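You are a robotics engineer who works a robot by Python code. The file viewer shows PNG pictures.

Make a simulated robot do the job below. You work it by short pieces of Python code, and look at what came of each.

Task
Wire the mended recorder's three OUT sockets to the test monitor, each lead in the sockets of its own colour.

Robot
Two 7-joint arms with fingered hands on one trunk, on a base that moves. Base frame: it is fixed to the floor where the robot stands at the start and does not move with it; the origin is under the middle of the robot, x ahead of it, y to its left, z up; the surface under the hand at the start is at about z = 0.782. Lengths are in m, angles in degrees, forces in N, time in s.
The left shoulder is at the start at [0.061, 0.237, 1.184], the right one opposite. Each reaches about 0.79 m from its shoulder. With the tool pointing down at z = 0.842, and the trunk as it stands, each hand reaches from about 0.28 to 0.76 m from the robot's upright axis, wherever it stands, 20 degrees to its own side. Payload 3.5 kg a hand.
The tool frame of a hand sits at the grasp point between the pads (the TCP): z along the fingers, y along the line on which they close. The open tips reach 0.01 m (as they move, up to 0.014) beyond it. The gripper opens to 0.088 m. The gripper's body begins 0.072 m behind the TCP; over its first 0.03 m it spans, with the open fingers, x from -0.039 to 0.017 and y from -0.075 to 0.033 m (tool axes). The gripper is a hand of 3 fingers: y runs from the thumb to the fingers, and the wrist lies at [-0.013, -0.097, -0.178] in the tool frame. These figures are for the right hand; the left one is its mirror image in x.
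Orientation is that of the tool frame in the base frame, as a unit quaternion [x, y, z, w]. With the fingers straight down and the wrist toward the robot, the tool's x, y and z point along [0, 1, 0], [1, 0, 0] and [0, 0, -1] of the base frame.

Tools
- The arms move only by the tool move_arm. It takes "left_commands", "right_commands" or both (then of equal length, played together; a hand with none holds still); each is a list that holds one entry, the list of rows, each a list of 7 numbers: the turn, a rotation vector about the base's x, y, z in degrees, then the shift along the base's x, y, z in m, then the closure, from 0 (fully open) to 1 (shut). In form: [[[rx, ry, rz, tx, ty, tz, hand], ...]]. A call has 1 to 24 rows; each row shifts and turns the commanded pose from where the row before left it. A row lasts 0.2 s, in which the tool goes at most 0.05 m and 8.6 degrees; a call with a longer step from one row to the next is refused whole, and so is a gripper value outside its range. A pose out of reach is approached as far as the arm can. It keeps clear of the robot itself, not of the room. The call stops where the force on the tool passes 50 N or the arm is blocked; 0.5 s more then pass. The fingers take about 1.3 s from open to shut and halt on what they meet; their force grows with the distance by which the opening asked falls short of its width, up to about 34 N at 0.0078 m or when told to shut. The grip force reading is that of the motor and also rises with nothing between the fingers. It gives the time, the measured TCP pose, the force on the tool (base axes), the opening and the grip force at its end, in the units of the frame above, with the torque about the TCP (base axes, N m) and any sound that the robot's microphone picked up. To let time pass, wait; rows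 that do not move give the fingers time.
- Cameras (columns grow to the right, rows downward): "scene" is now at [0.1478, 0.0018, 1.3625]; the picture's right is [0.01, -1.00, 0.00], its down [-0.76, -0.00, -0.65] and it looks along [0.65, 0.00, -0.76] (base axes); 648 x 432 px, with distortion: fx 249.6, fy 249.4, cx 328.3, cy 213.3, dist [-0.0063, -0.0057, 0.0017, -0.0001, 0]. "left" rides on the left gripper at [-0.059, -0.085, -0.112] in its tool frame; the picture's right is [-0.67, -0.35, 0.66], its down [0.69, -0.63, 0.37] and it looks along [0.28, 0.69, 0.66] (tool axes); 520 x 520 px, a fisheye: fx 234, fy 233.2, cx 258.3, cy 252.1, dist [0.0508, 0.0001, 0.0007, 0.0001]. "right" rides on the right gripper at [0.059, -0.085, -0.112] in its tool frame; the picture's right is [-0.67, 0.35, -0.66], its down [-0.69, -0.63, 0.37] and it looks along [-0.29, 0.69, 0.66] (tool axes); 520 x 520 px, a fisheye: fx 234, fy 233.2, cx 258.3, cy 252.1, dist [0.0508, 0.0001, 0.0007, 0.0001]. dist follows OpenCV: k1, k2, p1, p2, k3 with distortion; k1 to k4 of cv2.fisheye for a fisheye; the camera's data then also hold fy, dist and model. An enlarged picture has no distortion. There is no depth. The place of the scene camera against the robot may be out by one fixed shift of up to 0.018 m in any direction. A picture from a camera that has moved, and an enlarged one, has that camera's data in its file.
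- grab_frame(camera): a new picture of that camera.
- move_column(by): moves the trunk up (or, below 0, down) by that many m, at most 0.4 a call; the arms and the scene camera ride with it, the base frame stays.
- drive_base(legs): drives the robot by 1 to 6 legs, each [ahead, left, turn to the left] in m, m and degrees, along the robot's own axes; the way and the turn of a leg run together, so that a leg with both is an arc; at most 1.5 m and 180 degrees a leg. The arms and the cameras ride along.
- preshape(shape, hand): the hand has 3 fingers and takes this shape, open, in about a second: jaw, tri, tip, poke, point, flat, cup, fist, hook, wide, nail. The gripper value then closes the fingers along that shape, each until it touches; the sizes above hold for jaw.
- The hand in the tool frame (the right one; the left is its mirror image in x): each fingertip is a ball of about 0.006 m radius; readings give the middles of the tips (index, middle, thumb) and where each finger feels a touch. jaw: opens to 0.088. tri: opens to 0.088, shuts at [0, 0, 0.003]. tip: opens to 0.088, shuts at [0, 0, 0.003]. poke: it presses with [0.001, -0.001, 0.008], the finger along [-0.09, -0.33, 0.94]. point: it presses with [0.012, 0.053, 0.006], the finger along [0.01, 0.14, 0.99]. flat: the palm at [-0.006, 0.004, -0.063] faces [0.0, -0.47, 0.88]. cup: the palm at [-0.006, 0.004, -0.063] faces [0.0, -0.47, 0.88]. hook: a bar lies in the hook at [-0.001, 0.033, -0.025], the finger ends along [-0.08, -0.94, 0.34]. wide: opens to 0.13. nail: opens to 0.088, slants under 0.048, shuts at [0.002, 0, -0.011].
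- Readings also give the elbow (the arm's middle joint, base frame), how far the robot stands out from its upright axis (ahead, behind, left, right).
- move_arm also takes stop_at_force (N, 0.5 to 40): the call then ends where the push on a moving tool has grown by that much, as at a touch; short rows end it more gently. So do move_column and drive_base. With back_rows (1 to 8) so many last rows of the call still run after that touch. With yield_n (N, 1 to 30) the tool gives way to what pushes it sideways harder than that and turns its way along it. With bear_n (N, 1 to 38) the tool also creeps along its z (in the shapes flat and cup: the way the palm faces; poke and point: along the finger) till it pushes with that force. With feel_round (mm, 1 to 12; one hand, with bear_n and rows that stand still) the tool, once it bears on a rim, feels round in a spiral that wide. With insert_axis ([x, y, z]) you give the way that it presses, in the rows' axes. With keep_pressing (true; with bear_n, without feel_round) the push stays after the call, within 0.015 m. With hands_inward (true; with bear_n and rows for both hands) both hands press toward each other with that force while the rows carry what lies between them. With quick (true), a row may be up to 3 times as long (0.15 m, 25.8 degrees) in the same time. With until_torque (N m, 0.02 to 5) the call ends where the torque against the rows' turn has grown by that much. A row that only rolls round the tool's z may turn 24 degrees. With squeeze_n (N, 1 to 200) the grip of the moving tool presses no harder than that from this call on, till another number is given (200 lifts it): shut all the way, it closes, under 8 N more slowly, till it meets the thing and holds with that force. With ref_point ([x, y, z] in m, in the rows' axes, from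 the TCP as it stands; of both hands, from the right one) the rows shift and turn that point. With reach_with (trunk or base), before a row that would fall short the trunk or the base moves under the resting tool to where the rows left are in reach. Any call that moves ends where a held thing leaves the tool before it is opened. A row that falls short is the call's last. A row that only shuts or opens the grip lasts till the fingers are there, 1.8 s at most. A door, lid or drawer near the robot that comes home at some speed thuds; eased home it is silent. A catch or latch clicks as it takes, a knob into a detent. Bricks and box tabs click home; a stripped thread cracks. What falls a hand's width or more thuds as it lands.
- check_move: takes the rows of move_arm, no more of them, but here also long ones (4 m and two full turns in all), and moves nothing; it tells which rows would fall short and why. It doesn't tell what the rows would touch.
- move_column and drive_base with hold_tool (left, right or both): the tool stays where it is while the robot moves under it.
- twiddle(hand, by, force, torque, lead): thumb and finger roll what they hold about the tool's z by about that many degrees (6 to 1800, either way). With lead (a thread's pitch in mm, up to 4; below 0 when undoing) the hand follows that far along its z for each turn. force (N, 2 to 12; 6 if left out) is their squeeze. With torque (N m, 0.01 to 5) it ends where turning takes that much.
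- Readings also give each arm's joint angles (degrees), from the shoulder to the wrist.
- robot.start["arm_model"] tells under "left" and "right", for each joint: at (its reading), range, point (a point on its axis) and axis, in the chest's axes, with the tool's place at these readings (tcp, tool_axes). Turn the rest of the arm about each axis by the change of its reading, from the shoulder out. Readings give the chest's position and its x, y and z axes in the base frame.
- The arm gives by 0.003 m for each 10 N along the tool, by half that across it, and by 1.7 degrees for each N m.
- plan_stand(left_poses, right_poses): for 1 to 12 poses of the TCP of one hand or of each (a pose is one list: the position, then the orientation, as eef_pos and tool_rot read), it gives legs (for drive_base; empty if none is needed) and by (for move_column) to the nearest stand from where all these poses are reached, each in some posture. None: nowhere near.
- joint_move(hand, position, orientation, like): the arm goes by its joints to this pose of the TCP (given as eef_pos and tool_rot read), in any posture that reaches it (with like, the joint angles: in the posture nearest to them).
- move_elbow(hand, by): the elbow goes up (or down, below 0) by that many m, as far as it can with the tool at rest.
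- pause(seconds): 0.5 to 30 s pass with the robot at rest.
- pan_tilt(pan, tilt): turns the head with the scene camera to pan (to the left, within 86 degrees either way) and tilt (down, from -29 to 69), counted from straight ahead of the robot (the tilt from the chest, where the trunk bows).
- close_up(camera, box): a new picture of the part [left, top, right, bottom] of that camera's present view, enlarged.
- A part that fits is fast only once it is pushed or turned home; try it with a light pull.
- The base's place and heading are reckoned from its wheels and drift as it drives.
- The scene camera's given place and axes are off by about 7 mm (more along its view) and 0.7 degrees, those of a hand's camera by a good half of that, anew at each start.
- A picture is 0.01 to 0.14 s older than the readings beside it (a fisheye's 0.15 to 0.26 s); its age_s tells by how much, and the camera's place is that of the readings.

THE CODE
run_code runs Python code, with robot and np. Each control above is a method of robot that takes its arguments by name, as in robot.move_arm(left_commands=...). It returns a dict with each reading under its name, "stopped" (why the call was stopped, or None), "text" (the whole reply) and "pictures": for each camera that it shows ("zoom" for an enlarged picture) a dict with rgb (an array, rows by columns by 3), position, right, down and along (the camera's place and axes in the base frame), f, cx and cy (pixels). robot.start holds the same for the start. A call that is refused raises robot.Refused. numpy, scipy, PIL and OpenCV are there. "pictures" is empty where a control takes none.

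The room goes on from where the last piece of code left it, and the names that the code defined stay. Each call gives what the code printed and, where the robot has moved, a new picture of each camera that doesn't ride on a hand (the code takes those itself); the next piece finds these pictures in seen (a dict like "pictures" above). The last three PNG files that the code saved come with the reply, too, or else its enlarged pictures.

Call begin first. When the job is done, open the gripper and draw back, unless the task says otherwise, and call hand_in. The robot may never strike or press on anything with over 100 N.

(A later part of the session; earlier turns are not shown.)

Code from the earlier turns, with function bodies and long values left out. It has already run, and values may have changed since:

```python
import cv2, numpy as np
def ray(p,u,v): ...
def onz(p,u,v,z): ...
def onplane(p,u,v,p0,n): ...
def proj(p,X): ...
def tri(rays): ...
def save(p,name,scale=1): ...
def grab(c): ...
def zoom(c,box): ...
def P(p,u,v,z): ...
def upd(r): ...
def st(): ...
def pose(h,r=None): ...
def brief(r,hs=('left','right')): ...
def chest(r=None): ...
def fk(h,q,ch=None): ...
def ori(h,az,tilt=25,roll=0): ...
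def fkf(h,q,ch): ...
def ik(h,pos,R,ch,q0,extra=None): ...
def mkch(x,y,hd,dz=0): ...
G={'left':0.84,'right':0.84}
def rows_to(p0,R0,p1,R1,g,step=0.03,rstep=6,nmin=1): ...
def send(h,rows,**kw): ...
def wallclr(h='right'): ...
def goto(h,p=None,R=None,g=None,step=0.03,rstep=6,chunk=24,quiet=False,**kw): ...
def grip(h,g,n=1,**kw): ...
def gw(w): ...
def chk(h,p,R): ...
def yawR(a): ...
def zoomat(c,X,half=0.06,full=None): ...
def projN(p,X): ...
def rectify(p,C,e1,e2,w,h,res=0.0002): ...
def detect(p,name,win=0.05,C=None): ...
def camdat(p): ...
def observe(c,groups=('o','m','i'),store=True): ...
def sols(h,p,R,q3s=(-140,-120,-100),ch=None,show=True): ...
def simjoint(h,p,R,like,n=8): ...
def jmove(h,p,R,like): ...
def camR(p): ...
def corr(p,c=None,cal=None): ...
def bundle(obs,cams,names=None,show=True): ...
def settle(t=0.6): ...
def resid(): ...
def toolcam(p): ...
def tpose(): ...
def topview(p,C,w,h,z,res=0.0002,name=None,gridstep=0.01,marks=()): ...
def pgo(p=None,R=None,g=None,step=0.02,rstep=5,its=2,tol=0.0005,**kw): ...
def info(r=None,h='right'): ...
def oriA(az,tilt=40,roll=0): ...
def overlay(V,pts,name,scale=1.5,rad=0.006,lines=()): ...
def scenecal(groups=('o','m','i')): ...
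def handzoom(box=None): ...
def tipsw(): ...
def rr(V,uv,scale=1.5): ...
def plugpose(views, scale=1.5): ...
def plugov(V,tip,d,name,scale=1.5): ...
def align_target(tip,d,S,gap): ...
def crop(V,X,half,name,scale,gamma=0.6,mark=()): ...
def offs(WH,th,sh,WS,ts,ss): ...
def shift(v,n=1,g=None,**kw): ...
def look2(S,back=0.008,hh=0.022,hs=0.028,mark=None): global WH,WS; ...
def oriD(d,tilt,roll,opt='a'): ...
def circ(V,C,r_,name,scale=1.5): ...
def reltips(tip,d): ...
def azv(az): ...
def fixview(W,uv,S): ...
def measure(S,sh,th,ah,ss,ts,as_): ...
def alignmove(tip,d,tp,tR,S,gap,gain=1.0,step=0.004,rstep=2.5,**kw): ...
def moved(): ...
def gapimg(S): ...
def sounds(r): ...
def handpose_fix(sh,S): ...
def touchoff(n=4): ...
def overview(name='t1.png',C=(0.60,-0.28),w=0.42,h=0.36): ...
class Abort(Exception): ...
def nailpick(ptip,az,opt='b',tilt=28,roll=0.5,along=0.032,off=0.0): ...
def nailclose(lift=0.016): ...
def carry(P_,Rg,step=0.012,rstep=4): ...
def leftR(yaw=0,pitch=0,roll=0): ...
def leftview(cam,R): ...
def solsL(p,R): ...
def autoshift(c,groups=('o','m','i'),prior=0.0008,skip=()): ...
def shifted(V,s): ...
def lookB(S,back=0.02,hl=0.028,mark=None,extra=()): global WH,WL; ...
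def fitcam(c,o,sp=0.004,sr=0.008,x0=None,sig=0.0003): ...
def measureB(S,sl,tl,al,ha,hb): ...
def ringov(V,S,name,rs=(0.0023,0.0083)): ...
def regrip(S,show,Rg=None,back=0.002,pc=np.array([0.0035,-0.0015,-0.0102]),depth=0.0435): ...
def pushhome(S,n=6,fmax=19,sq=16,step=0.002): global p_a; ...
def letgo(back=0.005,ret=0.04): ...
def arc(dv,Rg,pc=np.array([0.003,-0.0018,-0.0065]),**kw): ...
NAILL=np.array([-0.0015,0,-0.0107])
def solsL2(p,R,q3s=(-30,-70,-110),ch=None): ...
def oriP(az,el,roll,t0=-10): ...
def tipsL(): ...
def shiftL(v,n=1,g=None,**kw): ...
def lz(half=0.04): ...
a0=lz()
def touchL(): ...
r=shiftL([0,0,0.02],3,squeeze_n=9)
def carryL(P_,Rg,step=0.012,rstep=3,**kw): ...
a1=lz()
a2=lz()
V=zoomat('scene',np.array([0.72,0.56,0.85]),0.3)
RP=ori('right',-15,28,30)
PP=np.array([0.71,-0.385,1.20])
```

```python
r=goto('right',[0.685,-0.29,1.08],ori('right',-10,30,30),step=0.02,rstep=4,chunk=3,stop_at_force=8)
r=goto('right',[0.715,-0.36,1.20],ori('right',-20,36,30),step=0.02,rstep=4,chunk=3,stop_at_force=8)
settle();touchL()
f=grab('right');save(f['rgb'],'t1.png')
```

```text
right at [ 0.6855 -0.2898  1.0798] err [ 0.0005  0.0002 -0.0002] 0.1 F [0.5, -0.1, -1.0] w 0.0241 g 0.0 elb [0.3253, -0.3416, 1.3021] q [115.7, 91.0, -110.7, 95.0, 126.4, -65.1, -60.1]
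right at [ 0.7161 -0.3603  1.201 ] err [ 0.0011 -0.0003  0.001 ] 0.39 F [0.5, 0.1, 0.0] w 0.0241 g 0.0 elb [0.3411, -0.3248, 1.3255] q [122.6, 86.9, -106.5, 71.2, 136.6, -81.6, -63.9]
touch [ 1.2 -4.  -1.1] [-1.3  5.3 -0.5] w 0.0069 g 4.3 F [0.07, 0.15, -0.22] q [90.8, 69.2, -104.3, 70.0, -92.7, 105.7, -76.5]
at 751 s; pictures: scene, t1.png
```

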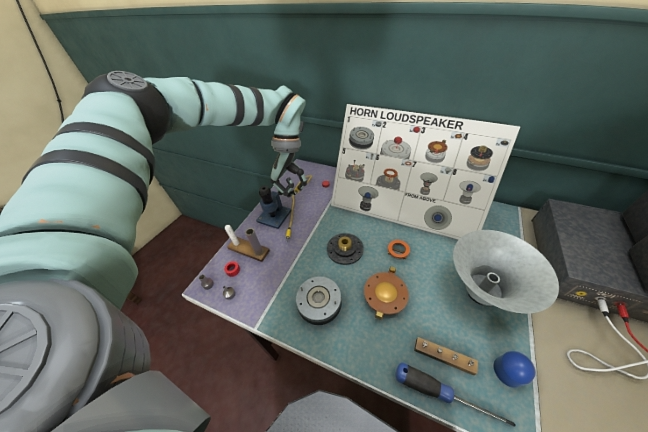

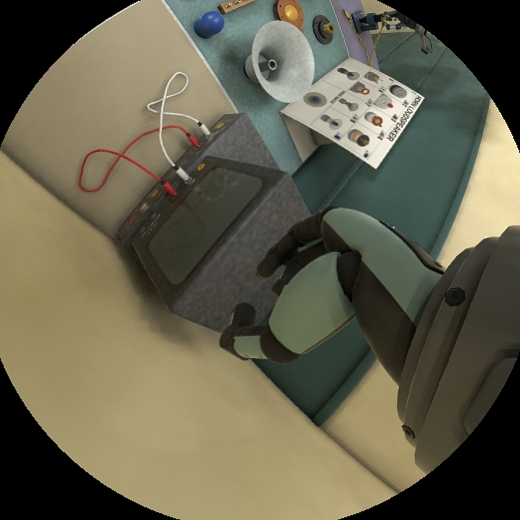

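```python
ims=[];hs=[]
def snapY(C=(0.70,0.55,0.92),half=0.36):
    settle();ims.append(zoomat('scene',np.array(C),half)['rgb'][:,100:548]);hs.append(lz()['rgb'][::2,::2]);touchL()
for P_,o in [([0.68,0.515,1.01],(213,50,52)),([0.675,0.52,1.09],(218,66,70)),([0.665,0.525,1.17],(224,78,84))]:
    carryL(P_,oriP(*o));snapY()
save(np.hstack(ims),'t1.png');save(np.hstack(hs),'t2.png')
```

```text
err [-0. -1. -2.] 0.4 w 0.0068 g 3.8 elb [0.4499, 0.6045, 1.2242] q [88.7, 72.6, -100.0, 55.9, -76.4, 126.6, -89.8] []
touch [ 0.6 -3.7 -1.4] [-0.6  4.7 -0.8] w 0.0068 g 3.4 F [0.15, 0.15, -0.24] q [88.7, 72.6, -100.0, 55.9, -76.4, 126.6, -89.8]
err [-0. -1. -1.] 0.2 w 0.0068 g 4.2 elb [0.4095, 0.6335, 1.2335] q [86.3, 82.3, -92.7, 59.6, -57.8, 127.9, -73.0] []
touch [-0.4 -3.9 -1.4] [-0.1  4.8  0.2] w 0.0068 g 4.2 F [-0.07, -0.08, -0.02] q [86.3, 82.5, -92.7, 59.8, -57.8, 127.8, -72.9]
err [ 0.  1. -0.] 0.2 w 0.0068 g 4.1 elb [0.3489, 0.6622, 1.2577] q [86.7, 96.4, -87.5, 73.8, -33.1, 108.0, -43.4] []
touch [ 0.8 -3.7 -1.6] [-0.4  5.1 -0.6] w 0.0068 g 4.0 F [-0.07, 0.02, -0.03] q [86.7, 96.5, -87.5, 73.8, -33.2, 108.1, -43.4]
at 761 s; pictures: scene, t1.png, t2.png
```

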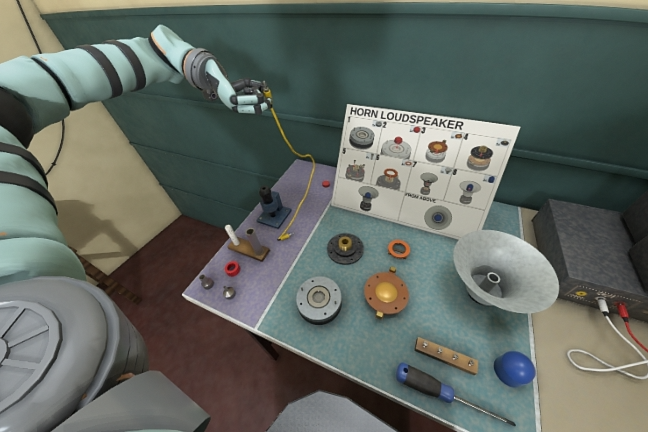

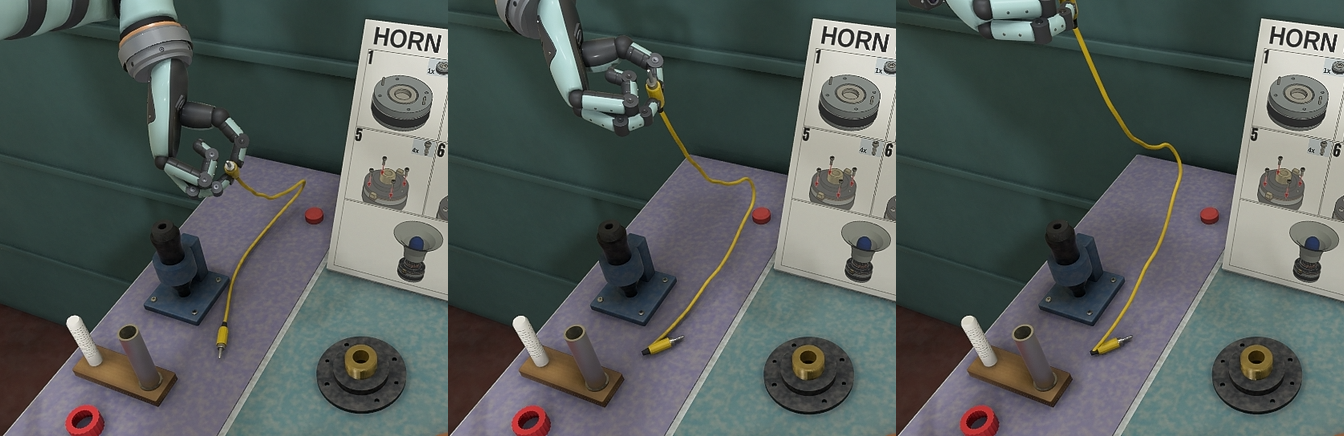

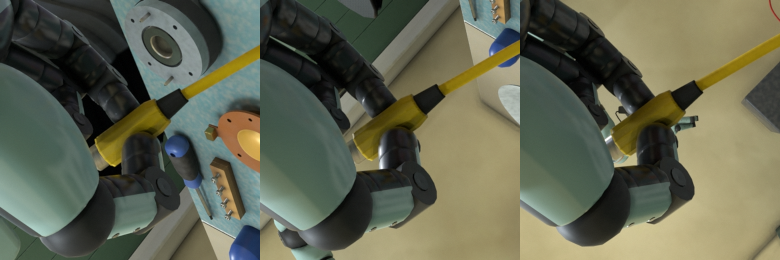

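```python
V=zoomat('scene',np.array([0.63,0.53,0.80]),0.1);save(V['rgb'],'t1.png')
V2=zoomat('right',np.array([0.63,0.53,0.82]),0.15);save(V2['rgb'],'t2.png')
V3=zoomat('left',np.array([0.65,0.52,0.82]),0.15);save(V3['rgb'],'t3.png')
```

```text
at 761 s; pictures: t1.png, t2.png, t3.png
```

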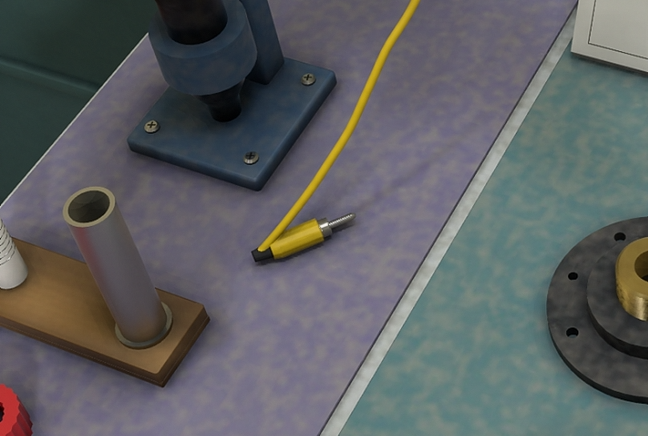

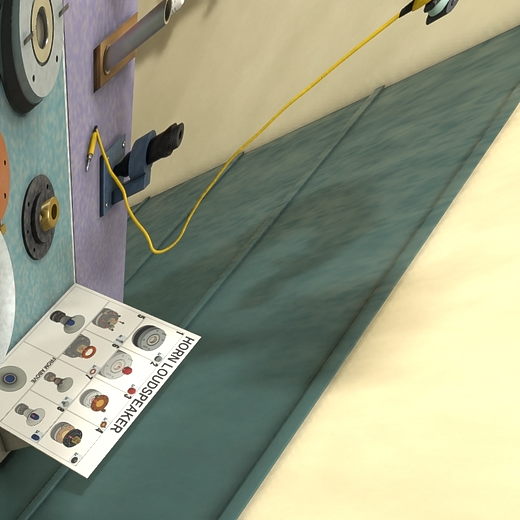

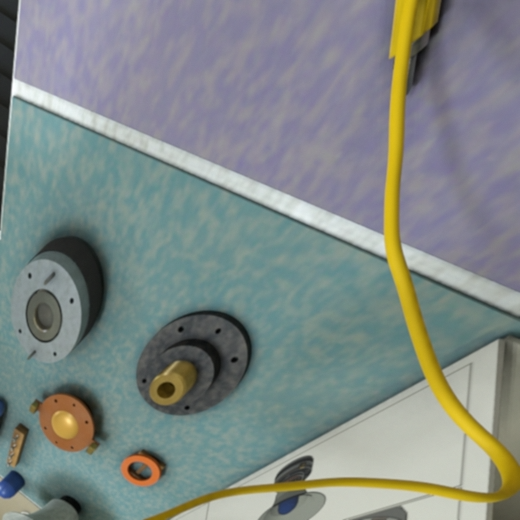

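```python
ims=[];hs=[]
for P_,o in [([0.65,0.515,1.25],(230,84,92)),([0.64,0.505,1.31],(233,87,95)),([0.635,0.50,1.36],(235,88,97))]:
    carryL(P_,oriP(*o),step=0.008);snapY(C=(0.66,0.52,0.93),half=0.3)
save(np.hstack(ims),'t1.png');save(np.hstack(hs),'t2.png')
V2=zoomat('right',np.array([0.63,0.53,1.0]),0.35);save(V2['rgb'],'t3.png')
```

```text
err [-1. -2. -1.] 0.3 w 0.0068 g 4.3 elb [0.2915, 0.6726, 1.2762] q [92.0, 107.7, -82.2, 87.6, -21.6, 87.1, -16.7] []
touch [-1.4 -4.7  0.3] [-0.5  5.6 -0.5] w 0.0064 g 3.9 F [-0.01, -0.58, -0.48] q [92.0, 107.8, -82.1, 87.6, -21.6, 87.2, -16.7]
err [-0.  0. -1.] 0.7 w 0.0064 g 4.3 elb [0.2726, 0.6697, 1.2821] q [96.3, 111.1, -76.0, 91.1, -21.9, 79.0, 0.2] []
touch [ 1.3 -4.2 -0.1] [-0.4  3.3  0.3] w 0.0064 g 3.9 F [0.14, -0.11, -0.29] q [96.3, 111.1, -76.0, 91.1, -21.8, 79.0, 0.2]
err [ 3. -0.  1.] 0.6 w 0.0064 g 3.9 elb [0.2774, 0.669, 1.2882] q [99.9, 110.0, -70.2, 89.4, -25.8, 76.0, 13.6] []
touch [ 0.1 -3.6  0.3] [-0.1  3.8  0.1] w 0.0064 g 3.7 F [-0.33, -0.03, -0.09] q [99.9, 110.1, -70.2, 89.4, -25.7, 76.0, 13.5]
at 771 s; pictures: scene, t1.png, t2.png, t3.png
```

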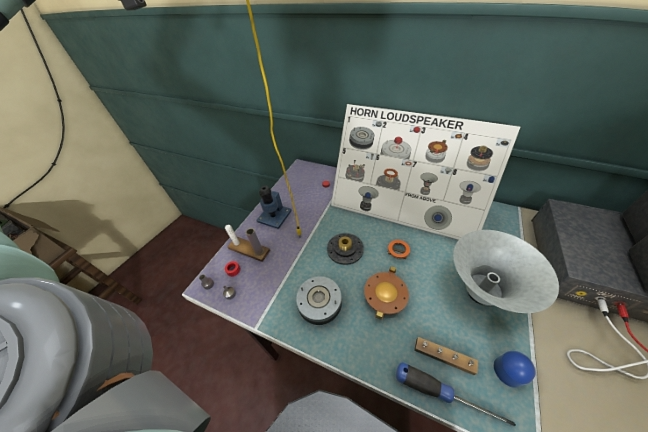

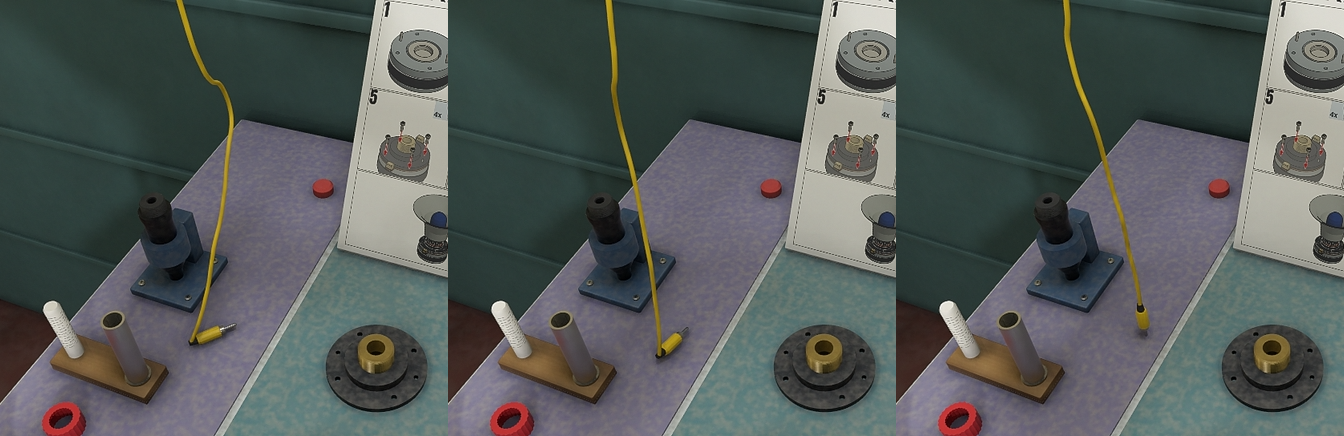

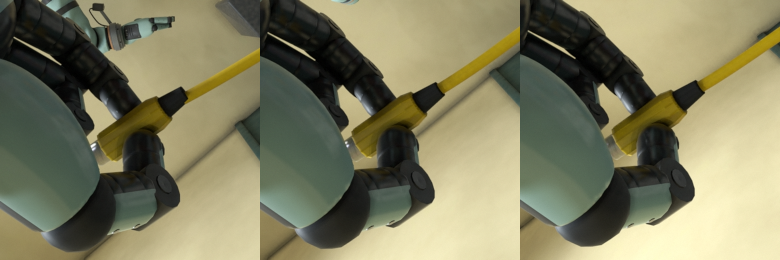

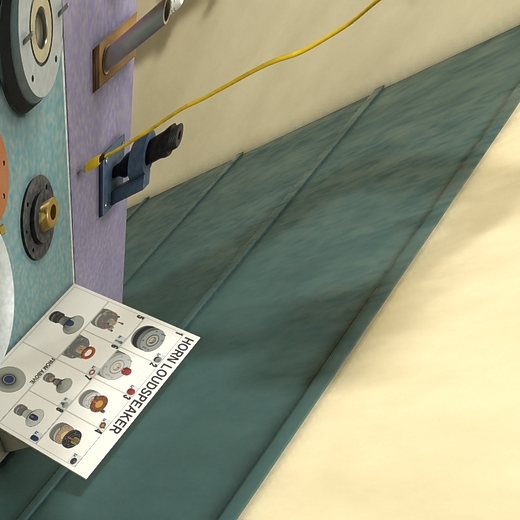

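```python
carryL([0.632,0.498,1.41],oriP(236,89,97),step=0.006)
carryL([0.62,0.485,1.48],oriP(236,90,97),step=0.008)
settle(2.0);touchL()
r=upd(robot.pan_tilt(pan=5,tilt=35));settle()
V2=zoomat('right',np.array([0.62,0.49,0.95]),0.35);save(V2['rgb'],'t1.png')
V=zoomat('scene',np.array([0.62,0.49,0.92]),0.2);save(V['rgb'],'t2.png')
```

```text
err [-1. -1.  0.] 0.3 w 0.0064 g 4.4 elb [0.2893, 0.6641, 1.2978] q [104.6, 106.5, -64.6, 83.8, -34.3, 79.5, 24.3] []
err [-0.  1. -1.] 0.4 w 0.0069 g 4.6 elb [0.3222, 0.6516, 1.3134] q [113.3, 99.3, -59.3, 74.6, -46.0, 86.0, 35.2] []
touch [ 0.1 -3.7  0.4] [-0.1  4.   0.3] w 0.0069 g 4.0 F [-0.09, 0.03, -0.36] q [113.3, 99.3, -59.3, 74.4, -46.0, 86.2, 35.2]
at 780 s; pictures: scene, t1.png, t2.png
```

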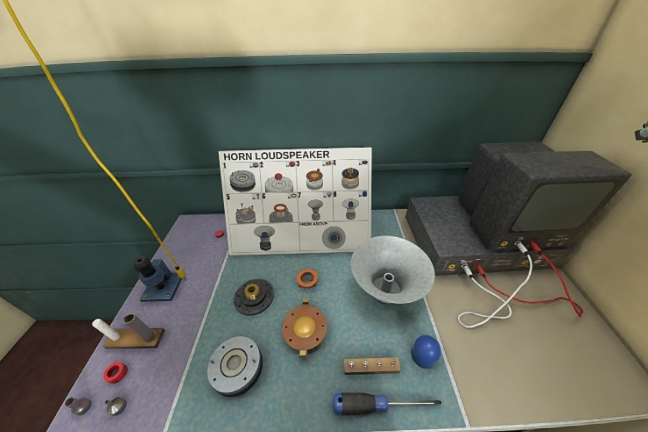

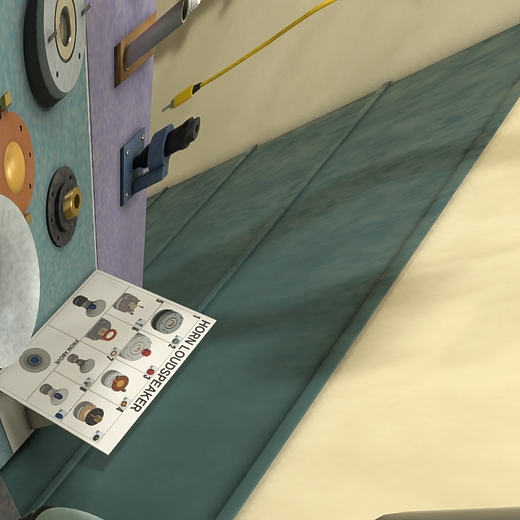

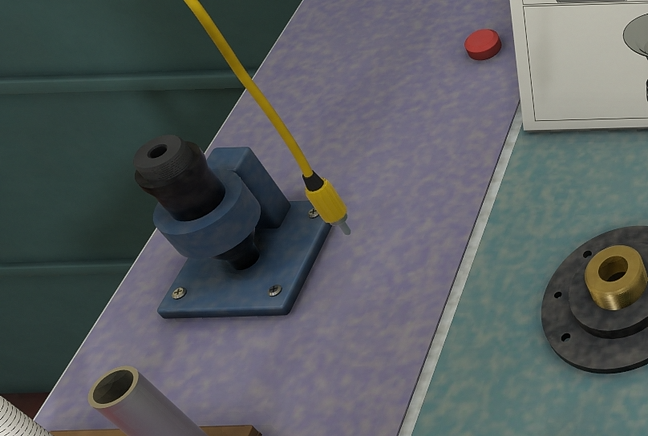

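```python
X,e=tri([rr(V,(349,234),1),rr(V2,(163,109),1)]);p,R=pose('left');print('tip',X,e,'rel',X-(p+R.apply(NAILL)))
for P_,o in [([0.47,-0.12,0.79],(90,0,0)),([0.47,-0.12,0.795],(90,-12,0)),([0.47,-0.11,0.795],(75,-12,0)),([0.475,-0.12,0.795],(60,-5,0)),([0.48,-0.125,0.795],(45,-5,0))]:
    R_=oriP(*o);print(P_,o)
    for q3 in (-70,-100):
        q,ep,er,pts=ik('left',np.array(P_)-R_.apply(NAILL),R_,chest(),np.array([81,-18,-95,52,55,-55,96.]),extra=lambda q,pts:[(q[2]-q3)*0.004]);print('   ',q.round().astype(int),round(ep,3),round(er,1),pts[3].round(2),pts[6].round(2))
R_=oriP(228,90,90);chk('left',np.array([0.53,-0.14,1.47])-R_.apply(NAILL),R_)
```

```text
tip [0.6343 0.4982 0.8956] [0.0015, 0.0015] rel [ 0.0138  0.0112 -0.5853]
[0.47, -0.12, 0.79] (90, 0, 0)
    [ 70 -21 -90  63  51 -97 145] 0.002 1.1 [0.42 0.2  1.02] [ 0.41 -0.08  0.91]
    [ 70 -21 -90  63  52 -97 145] 0.002 1.1 [0.42 0.2  1.02] [ 0.41 -0.08  0.91]
[0.47, -0.12, 0.795] (90, -12, 0)
    [ 39 -20 -71  71  14 -91 124] 0.0 0.0 [0.35 0.24 0.94] [ 0.41 -0.06  0.9 ]
    [  79  -17 -100   72   51  -86  161] 0.0 0.0 [0.45 0.21 1.05] [ 0.41 -0.06  0.9 ]
[0.47, -0.11, 0.795] (75, -12, 0)
    [ 41 -12 -71  79  20 -82 108] 0.0 0.0 [0.37 0.27 0.93] [ 0.42 -0.04  0.9 ]
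    [  79   -9 -100   79   44  -74  146] 0.0 0.0 [0.47 0.24 1.06] [ 0.42 -0.04  0.9 ]
[0.475, -0.12, 0.795] (60, -5, 0)
    [ 48 -13 -71  74  29 -77  90] 0.0 0.0 [0.4  0.26 0.95] [ 0.44 -0.05  0.91]
    [  83  -10 -100   75   48  -62  123] 0.0 0.0 [0.48 0.23 1.07] [ 0.44 -0.05  0.91]
[0.48, -0.125, 0.795] (45, -5, 0)
    [ 53 -10 -71  71  40 -65  71] 0.0 0.0 [0.42 0.27 0.97] [ 0.47 -0.05  0.91]
    [  84   -8 -100   72   50  -46  101] 0.0 0.0 [0.48 0.24 1.08] [ 0.47 -0.05  0.91]
every row is in reach
left fingertips at the last pose, as now bent (base frame): [[0.522, -0.146, 1.469], [0.505, -0.116, 1.486], [0.535, -0.131, 1.47]]
at 780 s; pictures: scene
```

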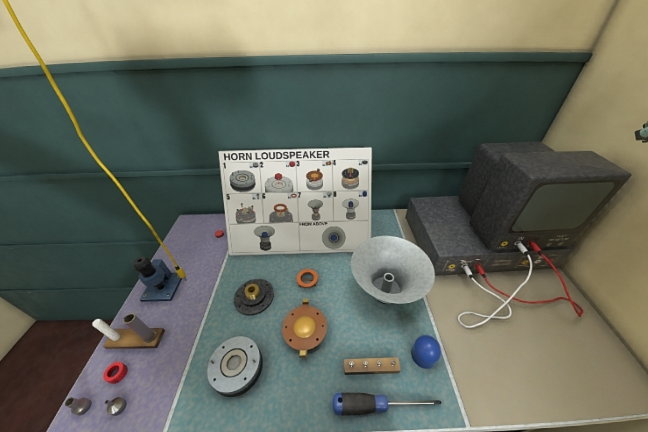

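```python
carryL([0.56,0.28,1.485],oriP(234,90,95),step=0.011)
carryL([0.515,0.08,1.485],oriP(231,90,92),step=0.011)
r=upd(robot.pan_tilt(pan=-25,tilt=40))
carryL([0.515,-0.15,1.48],oriP(228,90,90),step=0.011)
settle(2.0);touchL()
V2=zoomat('right',np.array([0.53,-0.14,0.92]),0.2);save(V2['rgb'],'t1.png')
V=zoomat('scene',np.array([0.53,-0.14,0.88]),0.2);save(V['rgb'],'t2.png')
```

```text
err [-0. -2. -1.] 0.1 w 0.0069 g 4.1 elb [0.3528, 0.6272, 1.3396] q [122.6, 90.6, -57.8, 104.2, -50.8, 53.3, 75.6] []
err [ 1. -1.  1.] 0.3 w 0.0069 g 4.1 elb [0.4004, 0.513, 1.4171] q [140.6, 64.4, -70.8, 103.5, -67.3, 33.9, 108.8] []
err [0. 1. 0.] 0.4 w 0.006 g 4.0 elb [0.4208, 0.3041, 1.4263] q [145.7, 22.8, -73.1, 66.0, -70.4, 29.0, 107.4] []
touch [-0.1 -3.8  0.2] [0.4 5.  1.8] w 0.006 g 3.9 F [0.1, -0.01, -0.42] q [145.7, 22.8, -73.1, 66.0, -70.4, 29.0, 107.4]
at 799 s; pictures: scene, t1.png, t2.png
```

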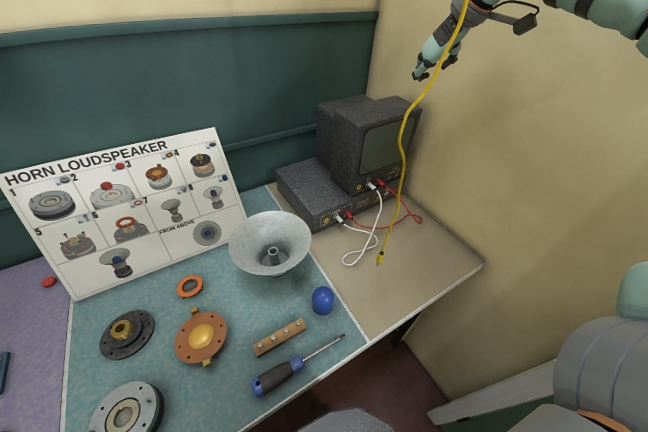

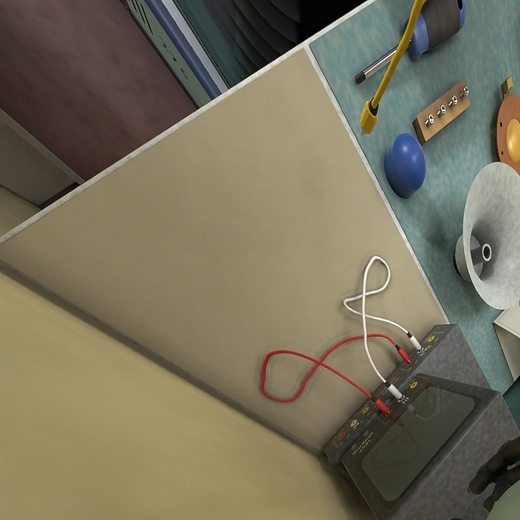

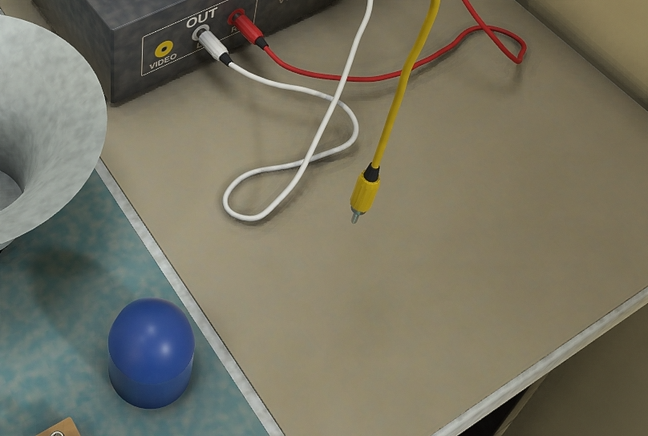

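```python
print(np.degrees((oriP(318,90,0)*oriP(228,90,90).inv()).magnitude()))
q=np.array(st()['left_joint angles'],float)
for P_,o in [([0.52,-0.17,1.40],(318,88,0)),([0.51,-0.17,1.35],(315,84,0)),([0.50,-0.18,1.32],(312,80,0)),([0.50,-0.18,1.32],(305,80,0))]:
    R_=oriP(*o);print(P_,o)
    for q3 in (-73,-90,-100,-110):
        qq,ep,er,pts=ik('left',np.array(P_)-R_.apply(NAILL),R_,chest(),q,extra=lambda q,pts:[(q[2]-q3)*0.01]);print('   ',qq.round().astype(int),round(ep,3),round(er,1),pts[3].round(2),(qq[5]*np.array([np.cos(np.radians(qq[4])),np.sin(np.radians(qq[4]))])).round())
LAY=[([0.50,-0.19,1.30],(325,80,0)),([0.50,-0.21,1.22],(345,70,0)),([0.51,-0.21,1.13],(370,58,5)),([0.52,-0.19,1.04],(395,45,8)),([0.51,-0.16,0.95],(418,28,8)),([0.49,-0.135,0.86],(433,10,4)),([0.47,-0.115,0.797],(440,-10,0))]
for q3 in (-75,-100):
    q=np.array([130,10,-75,84,80,-40,0.])
    for P_,o in LAY:
        R_=oriP(*o);q,ep,er,pts=ik('left',np.array(P_)-R_.apply(NAILL),R_,chest(),q,extra=lambda q,pts:[(q[2]-q3)*0.004]);print(P_,o,q.round().astype(int),round(ep,3),round(er,1),pts[3].round(2),pts[5].round(2))
```

```text
1.005779701613603e-14
[0.52, -0.17, 1.4] (318, 88, 0)
    [138  21 -73  76 -93  24 129] 0.0 0.0 [0.45 0.29 1.4 ] [ -1. -24.]
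    [149  22 -90  76 -60  10 117] 0.0 0.0 [0.41 0.29 1.43] [ 5. -9.]
    [155  22 -99  76   1   6  65] 0.0 0.0 [0.39 0.29 1.45] [6. 0.]
    [ 162   20 -109   76   61   11   12] 0.0 0.0 [0.36 0.28 1.46] [ 6. 10.]
[0.51, -0.17, 1.35] (315, 84, 0)
    [134  20 -73  82 -97  23 132] 0.0 0.0 [0.47 0.29 1.38] [ -3. -23.]
    [146  22 -90  82 -64   7 122] 0.0 0.0 [0.43 0.29 1.42] [ 3. -7.]
    [152  22 -98  82  24   4  42] 0.0 0.0 [0.4  0.29 1.44] [4. 2.]
    [ 160   20 -110   82   77   14   -5] 0.0 0.0 [0.37 0.27 1.46] [ 3. 13.]
[0.5, -0.18, 1.32] (312, 80, 0)
    [132  18 -73  81 -89  23 124] 0.0 0.0 [0.48 0.28 1.36] [  0. -23.]
    [144  20 -90  81 -43   9 100] 0.0 0.0 [0.43 0.28 1.41] [ 6. -6.]
    [151  19 -99  81  31   8  34] 0.0 0.0 [0.41 0.28 1.43] [7. 4.]
    [ 159   17 -110   81   68   16    2] 0.0 0.0 [0.37 0.26 1.45] [ 6. 15.]
[0.5, -0.18, 1.32] (305, 80, 0)
    [130  18 -73  78 -62  23  94] 0.0 0.0 [0.48 0.29 1.36] [ 11. -20.]
    [142  20 -90  78  -4  15  53] 0.0 0.0 [0.44 0.28 1.4 ] [15. -1.]
    [ 149   19 -100   78   34   18   22] 0.0 0.0 [0.42 0.28 1.42] [15. 10.]
    [ 156   17 -110   78   57   26    4] 0.0 0.0 [0.39 0.26 1.44] [14. 22.]
[0.5, -0.19, 1.3] (325, 80, 0) [135  14 -75  83  72 -34  -2] 0.0 0.0 [0.46 0.26 1.37] [ 0.43 -0.02  1.37]
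[0.5, -0.21, 1.22] (345, 70, 0) [134   0 -75  76  72 -58  24] 0.0 0.0 [0.44 0.2  1.34] [ 0.39 -0.08  1.32]
[0.51, -0.21, 1.13] (370, 58, 5) [133 -18 -75  54  84 -83  45] 0.0 0.0 [0.4  0.14 1.28] [ 0.38 -0.15  1.26]
[0.52, -0.19, 1.04] (395, 45, 8) [133 -21 -90  50 102 -82  68] 0.011 6.0 [0.4  0.13 1.26] [ 0.4  -0.15  1.2 ]
[0.51, -0.16, 0.95] (418, 28, 8) [117 -21 -90  54  99 -87  97] 0.009 4.8 [0.43 0.14 1.21] [ 0.43 -0.13  1.13]
[0.49, -0.135, 0.86] (433, 10, 4) [  79  -21  -78   62   63 -101  118] 0.0 0.0 [0.44 0.19 1.06] [ 0.41 -0.1   1.03]
[0.47, -0.115, 0.797] (440, -10, 0) [ 48 -13 -75  77  25 -89 121] 0.0 0.0 [0.39 0.26 0.95] [ 0.39 -0.03  0.95]
[0.5, -0.19, 1.3] (325, 80, 0) [154  15 -99  84  55 -12  28] 0.0 0.0 [0.39 0.25 1.43] [ 0.43 -0.02  1.37]
[0.5, -0.21, 1.22] (345, 70, 0) [ 157    1 -100   76   80  -32   33] 0.0 0.0 [0.36 0.19 1.41] [ 0.39 -0.08  1.32]
[0.51, -0.21, 1.13] (370, 58, 5) [ 154  -17 -100   54  109  -60   42] 0.0 0.0 [0.35 0.13 1.33] [ 0.38 -0.15  1.26]
[0.52, -0.19, 1.04] (395, 45, 8) [133 -21 -90  50 102 -82  68] 0.011 6.0 [0.4  0.13 1.26] [ 0.4  -0.15  1.2 ]
[0.51, -0.16, 0.95] (418, 28, 8) [117 -21 -90  54  99 -87  97] 0.009 4.8 [0.43 0.14 1.21] [ 0.43 -0.13  1.13]
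[0.49, -0.135, 0.86] (433, 10, 4) [ 106  -21 -100   62   86  -78  126] 0.0 0.0 [0.45 0.16 1.16] [ 0.41 -0.1   1.03]
[0.47, -0.115, 0.797] (440, -10, 0) [  81  -12 -100   77   49  -79  151] 0.0 0.0 [0.47 0.22 1.06] [ 0.39 -0.03  0.95]
at 799 s; pictures: none, as the robot has not moved
```

```python
carryL([0.538,-0.178,1.385],oriP(316,88,0),step=0.008);settle(1.5)
ims=[]
def snapM():
    settle();V2=zoomat('right',np.array([0.52,-0.2,0.82]),0.18);ims.append(V2['rgb']);touchL()
snapM()
carryL([0.532,-0.182,1.362],oriP(315,87,0),step=0.004)
carryL([0.505,-0.19,1.32],oriP(314,84,0),step=0.005);snapM()
save(np.hstack(ims),'t1.png')
V=zoomat('scene',np.array([0.53,-0.18,0.88]),0.25);save(V['rgb'],'t2.png')
```

```text
err [-0. -1. -0.] 0.4 w 0.006 g 5.0 elb [0.4504, 0.2839, 1.3936] q [139.1, 19.1, -78.6, 71.7, -73.0, 17.7, 112.8] []
touch [ 1.  -4.2 -0.3] [-2.   5.3 -0.2] w 0.006 g 3.9 F [-0.33, -0.31, -0.21] q [139.1, 19.1, -78.6, 71.7, -73.0, 17.7, 112.8]
err [-0.  0.  0.] 0.4 w 0.006 g 3.9 elb [0.4488, 0.2892, 1.3919] q [139.8, 19.1, -82.3, 74.7, -73.8, 13.3, 118.6] []
err [-1. -0.  0.] 0.4 w 0.0061 g 4.1 elb [0.4168, 0.2772, 1.4214] q [148.5, 17.8, -95.4, 80.9, -71.0, -0.3, 135.4] []
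touch [ 0.2 -3.4 -0.4] [-0.3  4.8  0.4] w 0.0061 g 3.7 F [0.16, -0.1, -0.53] q [148.5, 17.8, -95.4, 80.9, -71.0, -0.3, 135.4]
at 810 s; pictures: scene, t1.png, t2.png
```

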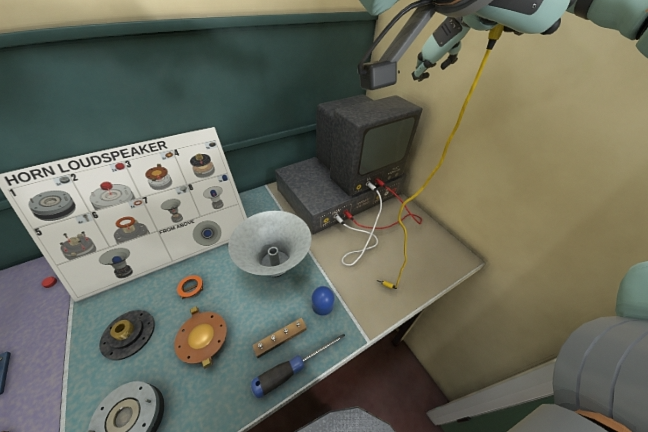

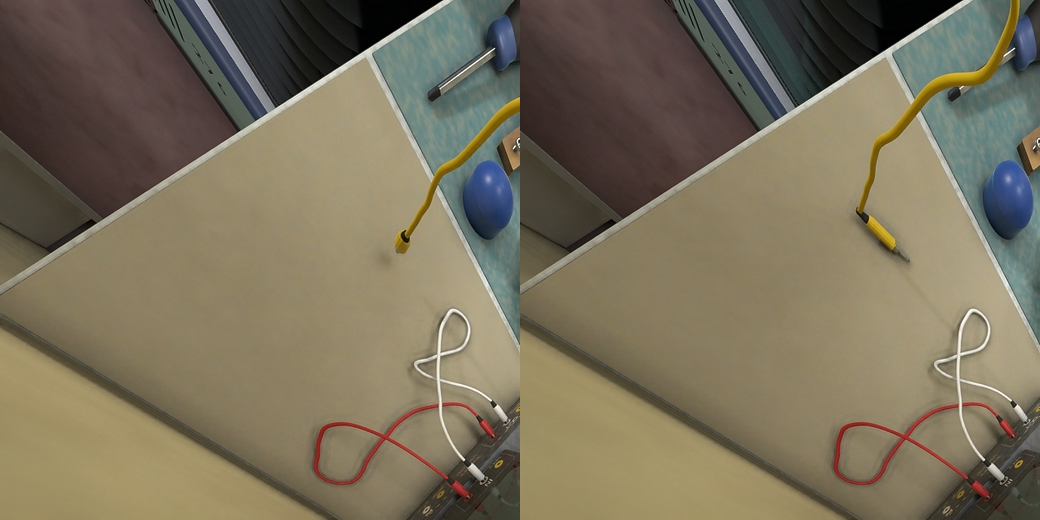

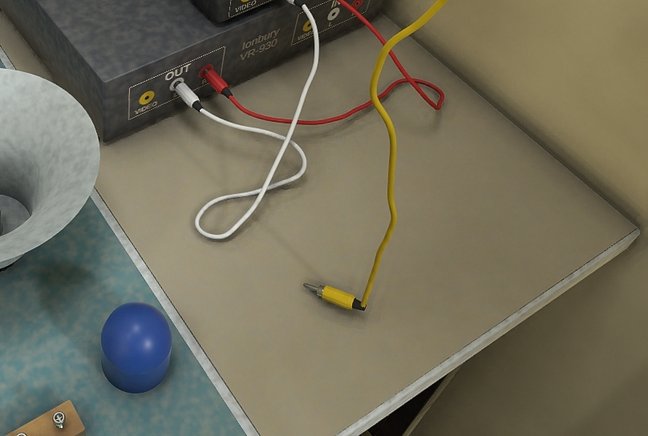

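```python
R_=oriP(320,82,0);p=np.array([0.505,-0.19,1.31])-R_.apply(NAILL)
q1,ep,er,pts=ik('left',p,R_,chest(),np.array([143,16,-88,81,75,-12,-5.]),extra=lambda q,pts:[(q[2]+90)*0.01]);print(q1.round(),ep)
q1=simjoint('left',p,R_,q1,n=5)
r=jmove('left',p,R_,q1);snapM()
```

```text
[145.  17. -90.  82.  69. -13.   1.] 1.1861578146534985e-07
target [145.  17. -90.  82.  69. -13.   1.] 0.0 0.0
 tcp [ 0.509 -0.2    1.321] cam [ 0.485 -0.051  1.294] wr [ 0.463 -0.011  1.381] elb [0.417 0.269 1.421]
 tcp [ 0.502 -0.205  1.329] cam [ 0.48  -0.058  1.294] wr [ 0.459 -0.013  1.38 ] elb [0.419 0.269 1.418]
 tcp [ 0.505 -0.206  1.333] cam [ 0.477 -0.061  1.294] wr [ 0.456 -0.014  1.378] elb [0.422 0.268 1.416]
 tcp [ 0.512 -0.203  1.327] cam [ 0.476 -0.059  1.292] wr [ 0.452 -0.015  1.377] elb [0.425 0.268 1.413]
 tcp [ 0.513 -0.197  1.308] cam [ 0.472 -0.052  1.287] wr [ 0.449 -0.016  1.375] elb [0.427 0.268 1.411]
t 813.1 stopped None
left [0.513, -0.1971, 1.3083] [0.76, -0.276, 0.553, 0.199] F [-0.7, 0.7, 0.8] M [-0.01, -0.01, 0.0] w 0.0067 g 3.8 elb [0.4241, 0.2705, 1.4141] q [146.1, 16.8, -90.2, 82.1, 69.6, -12.8, 0.8]
touch [ 0.2 -3.2 -0.4] [ 0.4  5.8 -1. ] w 0.0067 g 4.7 F [0.18, -0.28, -0.54] q [146.0, 16.8, -90.1, 82.1, 69.3, -12.8, 1.0]
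at 814 s; pictures: scene, 2004_zoom.png
```

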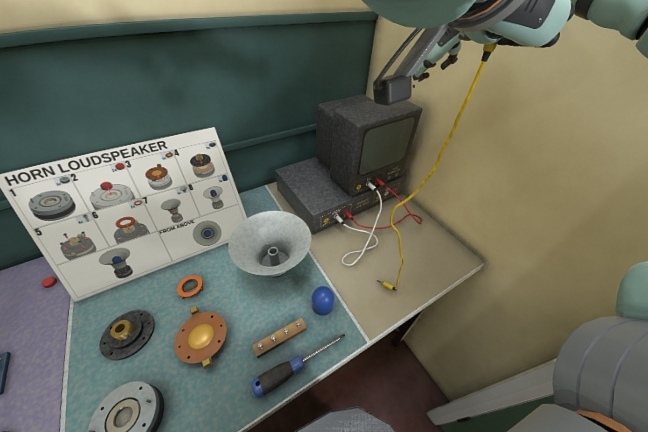

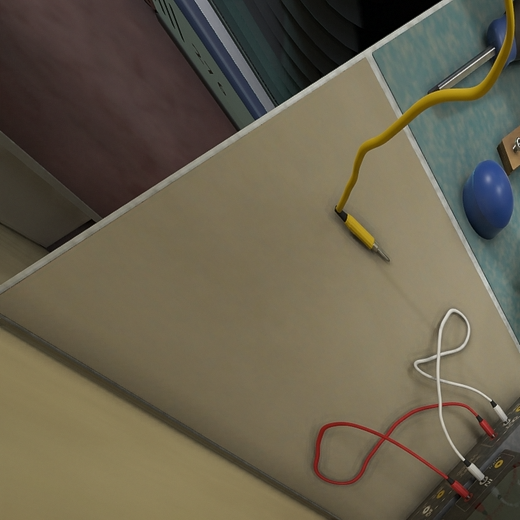

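```python
ims=[];sc=[]
def snapM():
    settle();V2=zoomat('right',np.array([0.50,-0.2,0.85]),0.22);ims.append(V2['rgb']);touchL()
for P_,o in [([0.515,-0.185,1.26],(350,78,0)),([0.525,-0.17,1.20],(378,70,0)),([0.535,-0.15,1.12],(402,58,0))]:
    carryL(P_,oriP(*o),step=0.008,rstep=3);snapM()
save(np.hstack(ims),'t1.png')
```

```text
err [-3. -1. 12.] 7.4 w 0.0067 g 4.2 elb [0.3798, 0.232, 1.4215] q [154.0, 9.6, -94.3, 83.0, 68.5, -38.3, 34.3] []
touch [ 0.4 -3.4 -0.1] [ 0.9  4.8 -0.8] w 0.0067 g 4.1 F [-0.14, -0.08, -0.3] q [154.0, 9.6, -94.3, 83.0, 68.5, -38.3, 34.3]
err [-13. -16.  71.] 36.4 w 0.0067 g 3.3 elb [0.3847, 0.2325, 1.4225] q [153.9, 9.6, -94.3, 83.1, 68.3, -38.4, 34.5] []
touch [ 0.4 -4.5  0. ] [ 0.9  4.9 -0.6] w 0.0067 g 4.4 F [0.18, 0.05, -0.28] q [153.9, 9.6, -94.3, 83.1, 68.3, -38.4, 34.5]
err [-23. -36. 151.] 62.6 w 0.0067 g 3.9 elb [0.3847, 0.2325, 1.4225] q [153.9, 9.6, -94.3, 83.1, 68.3, -38.4, 34.5] []
touch [-0.4 -3.6 -1. ] [ 0.4  5.2 -0.5] w 0.0067 g 4.7 F [-0.14, 0.3, -0.22] q [153.9, 9.6, -94.3, 83.1, 68.3, -38.4, 34.5]
at 819 s; pictures: scene, t1.png
```

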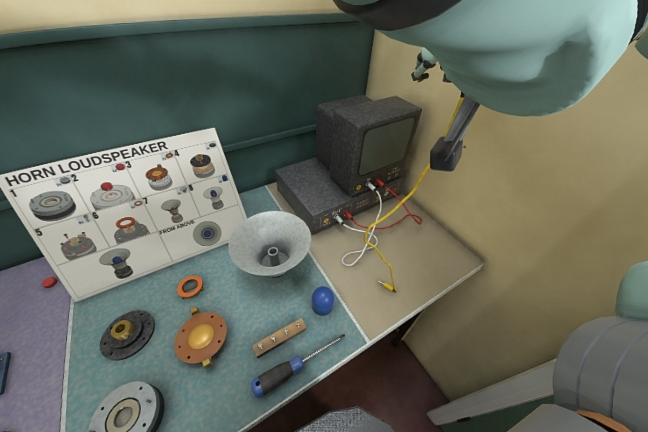

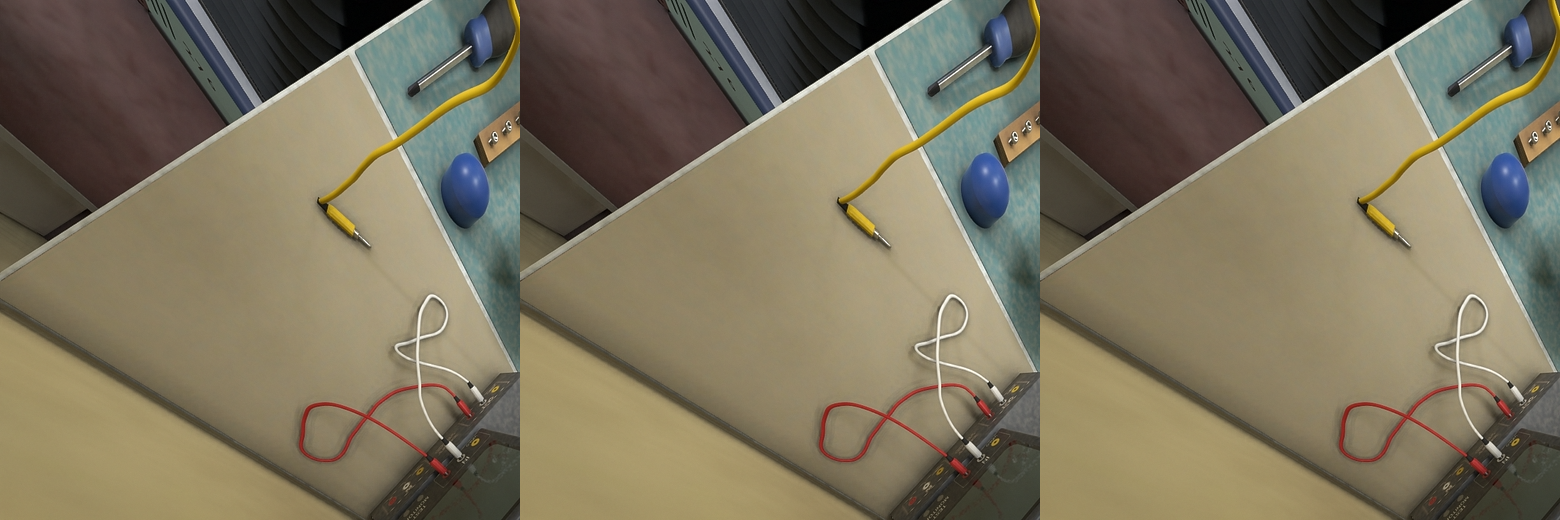

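```python
for P_,o in [([0.525,-0.17,1.20],(378,70,0)),([0.56,-0.15,1.20],(360,65,0)),([0.55,-0.16,1.15],(350,50,0)),([0.56,-0.13,1.12],(380,45,10))]:
    R_=oriP(*o);print(P_,o);chk('left',np.array(P_)-R_.apply(NAILL),R_)
```

```text
[0.525, -0.17, 1.2] (378, 70, 0)
left hand would fall short: row 1, 2, 3, 4, 5 (row 1: the arm would meet the robot's body; short by 0.015 m and 7.0 degrees; no clear posture reaches the last pose from here; it does with the base -0.071 m ahead and -0.071 to the left; it does with the tool turned by [-3.0, -24.0, -18.0] degrees about the base axes; with reach_with the robot looks for a place from which the rows are in reach)
left fingertips at the last pose, as now bent (base frame): [[0.527, -0.179, 1.2], [0.499, -0.177, 1.226], [0.52, -0.161, 1.2]]
[0.56, -0.15, 1.2] (360, 65, 0)
left hand would fall short: row 1, 2, 3 (row 1: the arm would meet the robot's body; short by 0.032 m and 7.0 degrees; another posture of the arm reaches the last pose; with reach_with the robot looks for a place from which the rows are in reach)
left fingertips at the last pose, as now bent (base frame): [[0.56, -0.159, 1.2], [0.536, -0.148, 1.229], [0.559, -0.139, 1.201]]
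[0.55, -0.16, 1.15] (350, 50, 0)
left hand would fall short: row 1, 2, 3, 4 (row 1: the arm would meet the robot's body; short by 0.033 m and 7.0 degrees; another posture of the arm reaches the last pose; with reach_with the robot looks for a place from which the rows are in reach)
left fingertips at the last pose, as now bent (base frame): [[0.548, -0.169, 1.15], [0.535, -0.156, 1.184], [0.551, -0.149, 1.151]]
[0.56, -0.13, 1.12] (380, 45, 10)
left hand would fall short: row 1, 2, 3, 4, 5, 6, 7, 8 (row 1: the arm would meet the robot's body; short by 0.021 m and 7.0 degrees; no clear posture reaches the last pose from here; it does with the base -0.071 m ahead and -0.071 to the left; it does with the tool turned by [-3.0, -13.0, -7.0] degrees about the base axes; with reach_with the robot looks for a place from which the rows are in reach)
left fingertips at the last pose, as now bent (base frame): [[0.563, -0.139, 1.119], [0.549, -0.139, 1.155], [0.553, -0.122, 1.122]]
at 819 s; pictures: scene
```

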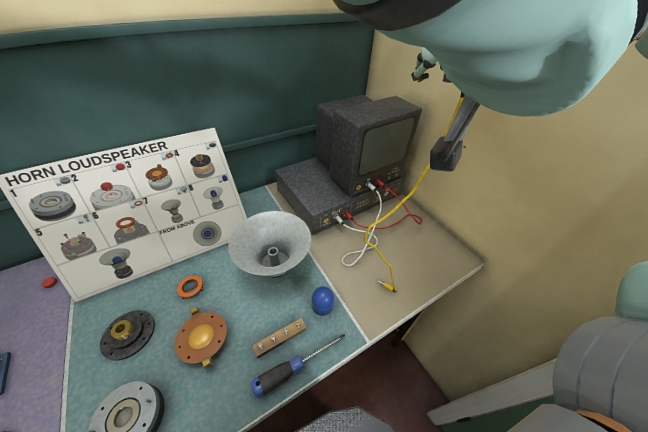

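```python
r=upd(robot.move_elbow(hand='left',by=-0.10));print(r['stopped'],r['left_elbow'],r['left_joint angles']);settle();touchL()
def chkL(P_,o):
    R_=oriP(*o);p0,R0=pose('left');rows=rows_to(p0,R0,np.array(P_)-R_.apply(NAILL),R_,G['left'],0.03,6)
    if len(rows)>24: rows=rows_to(p0,R0,np.array(P_)-R_.apply(NAILL),R_,G['left'],1,1000,24)
    t=robot.check_move(left_commands=[rows])['text'].split('\n')[0];print(P_,o,len(rows),t[:230])
for P_,o in [([0.55,-0.15,1.20],(360,65,0)),([0.55,-0.16,1.15],(350,50,0)),([0.55,-0.13,1.12],(380,45,10)),([0.55,-0.12,1.08],(385,30,10)),([0.54,-0.12,1.0],(400,20,10)),([0.52,-0.12,0.92],(420,10,10)),([0.50,-0.11,0.85],(430,0,5)),([0.47,-0.115,0.797],(440,-10,0))]:
    chkL(P_,o)
```

```text
None [0.3847, 0.2325, 1.4225] [153.9, 9.6, -94.3, 83.1, 68.3, -38.4, 34.5]
touch [-0.3 -3.6 -1. ] [0.1 5.1 0.2] w 0.0067 g 3.4 F [0.25, 0.25, -0.38] q [153.9, 9.6, -94.3, 83.1, 68.3, -38.4, 34.5]
[0.55, -0.15, 1.2] (360, 65, 0) 4 left hand would fall short: row 1, 2, 3, 4 (row 1: the arm would meet the robot's body; short by 0.022 m and 6.0 degrees; another posture of the arm reaches the last pose; with reach_with the robot looks for a place from which the
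[0.55, -0.16, 1.15] (350, 50, 0) 5 left hand would fall short: row 1, 2, 3, 4, 5 (row 1: the arm would meet the robot's body; short by 0.026 m and 6.0 degrees; another posture of the arm reaches the last pose; with reach_with the robot looks for a place from which 
[0.55, -0.13, 1.12] (380, 45, 10) 10 left hand would fall short: row 1, 2, 3, 4, 5, 6, 7, 8, 9, 10 (row 1: the arm would meet the robot's body; short by 0.017 m and 6.0 degrees; no clear posture reaches the last pose from here; it does with the base -0.071 m ahead an
[0.55, -0.12, 1.08] (385, 30, 10) 12 left hand would fall short: row 1, 2, 3, 4, 5, 6, 7, 8, 9, 10, 11, 12 (row 1: the arm would meet the robot's body; short by 0.017 m and 6.0 degrees; the last pose is in reach with the trunk moved by 0.05 m; with reach_with the rob
[0.54, -0.12, 1.0] (400, 20, 10) 15 left hand would fall short: row 1, 2, 3, 4, 5, 6, 7, 8, 9, 10, 11, 12, 13, 14, 15 (row 1: the arm would meet the robot's body; short by 0.019 m and 6.0 degrees; the last pose is in reach with the trunk moved by 0.05 m; with reach_
[0.52, -0.12, 0.92] (420, 10, 10) 18 left hand would fall short: row 1, 2, 3, 4, 5, 6, 7, 8, 9, 10, 11, 12, 13, 14, 15, 16, 17, 18 (row 1: the arm would meet the robot's body; short by 0.02 m and 6.0 degrees; another posture of the arm reaches the last pose; with rea
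[0.5, -0.11, 0.85] (430, 0, 5) 20 left hand would fall short: row 1, 2, 3, 4, 5, 6, 7, 8, 9, 10, 11, 12, 13, 14, 15, 16, 17, 18, 19, 20 (row 1: the arm would meet the robot's body; short by 0.021 m and 6.0 degrees; another posture of the arm reaches the last pose;
[0.47, -0.115, 0.797] (440, -10, 0) 21 left hand would fall short: row 1, 2, 3, 4, 5, 6, 7, 8, 9, 10, 11, 12, 13, 14, 15, 16, 17, 18, 19, 20, 21 (row 1: the arm would meet the robot's body; short by 0.023 m and 6.0 degrees; another posture of the arm reaches the last p
at 820 s; pictures: scene
```

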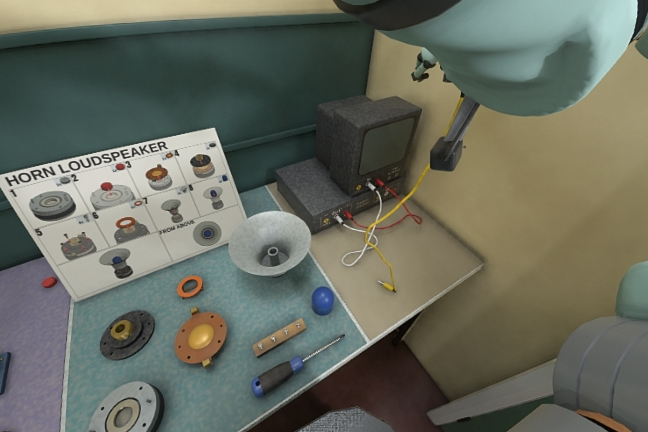

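```python
g=G['left']
for nm,row in [('x+',[0,0,0,0.01,0,0,g]),('y+',[0,0,0,0,0.01,0,g]),('z+',[0,0,0,0,0,0.01,g]),('xy+',[0,0,0,0.01,0.01,0,g]),('yaw-',[0,0,-3,0,0,0,g]),('yaw-xy',[0,0,-3,0.006,0.006,0.003,g]),('pitch',[0,3,0,0,0,0,g])]:
    print(nm,robot.check_move(left_commands=[[row]*4])['text'].split('\n')[0][:150])
```

```text
x+ left hand would fall short: row 1, 2, 3, 4 (row 1: the arm would meet the robot's body; short by 0.01 m and 0.0 degrees; another posture of the arm re
y+ every row is in reach
z+ every row is in reach
xy+ every row is in reach
yaw- every row is in reach
yaw-xy every row is in reach
pitch every row is in reach
at 820 s; pictures: scene
```

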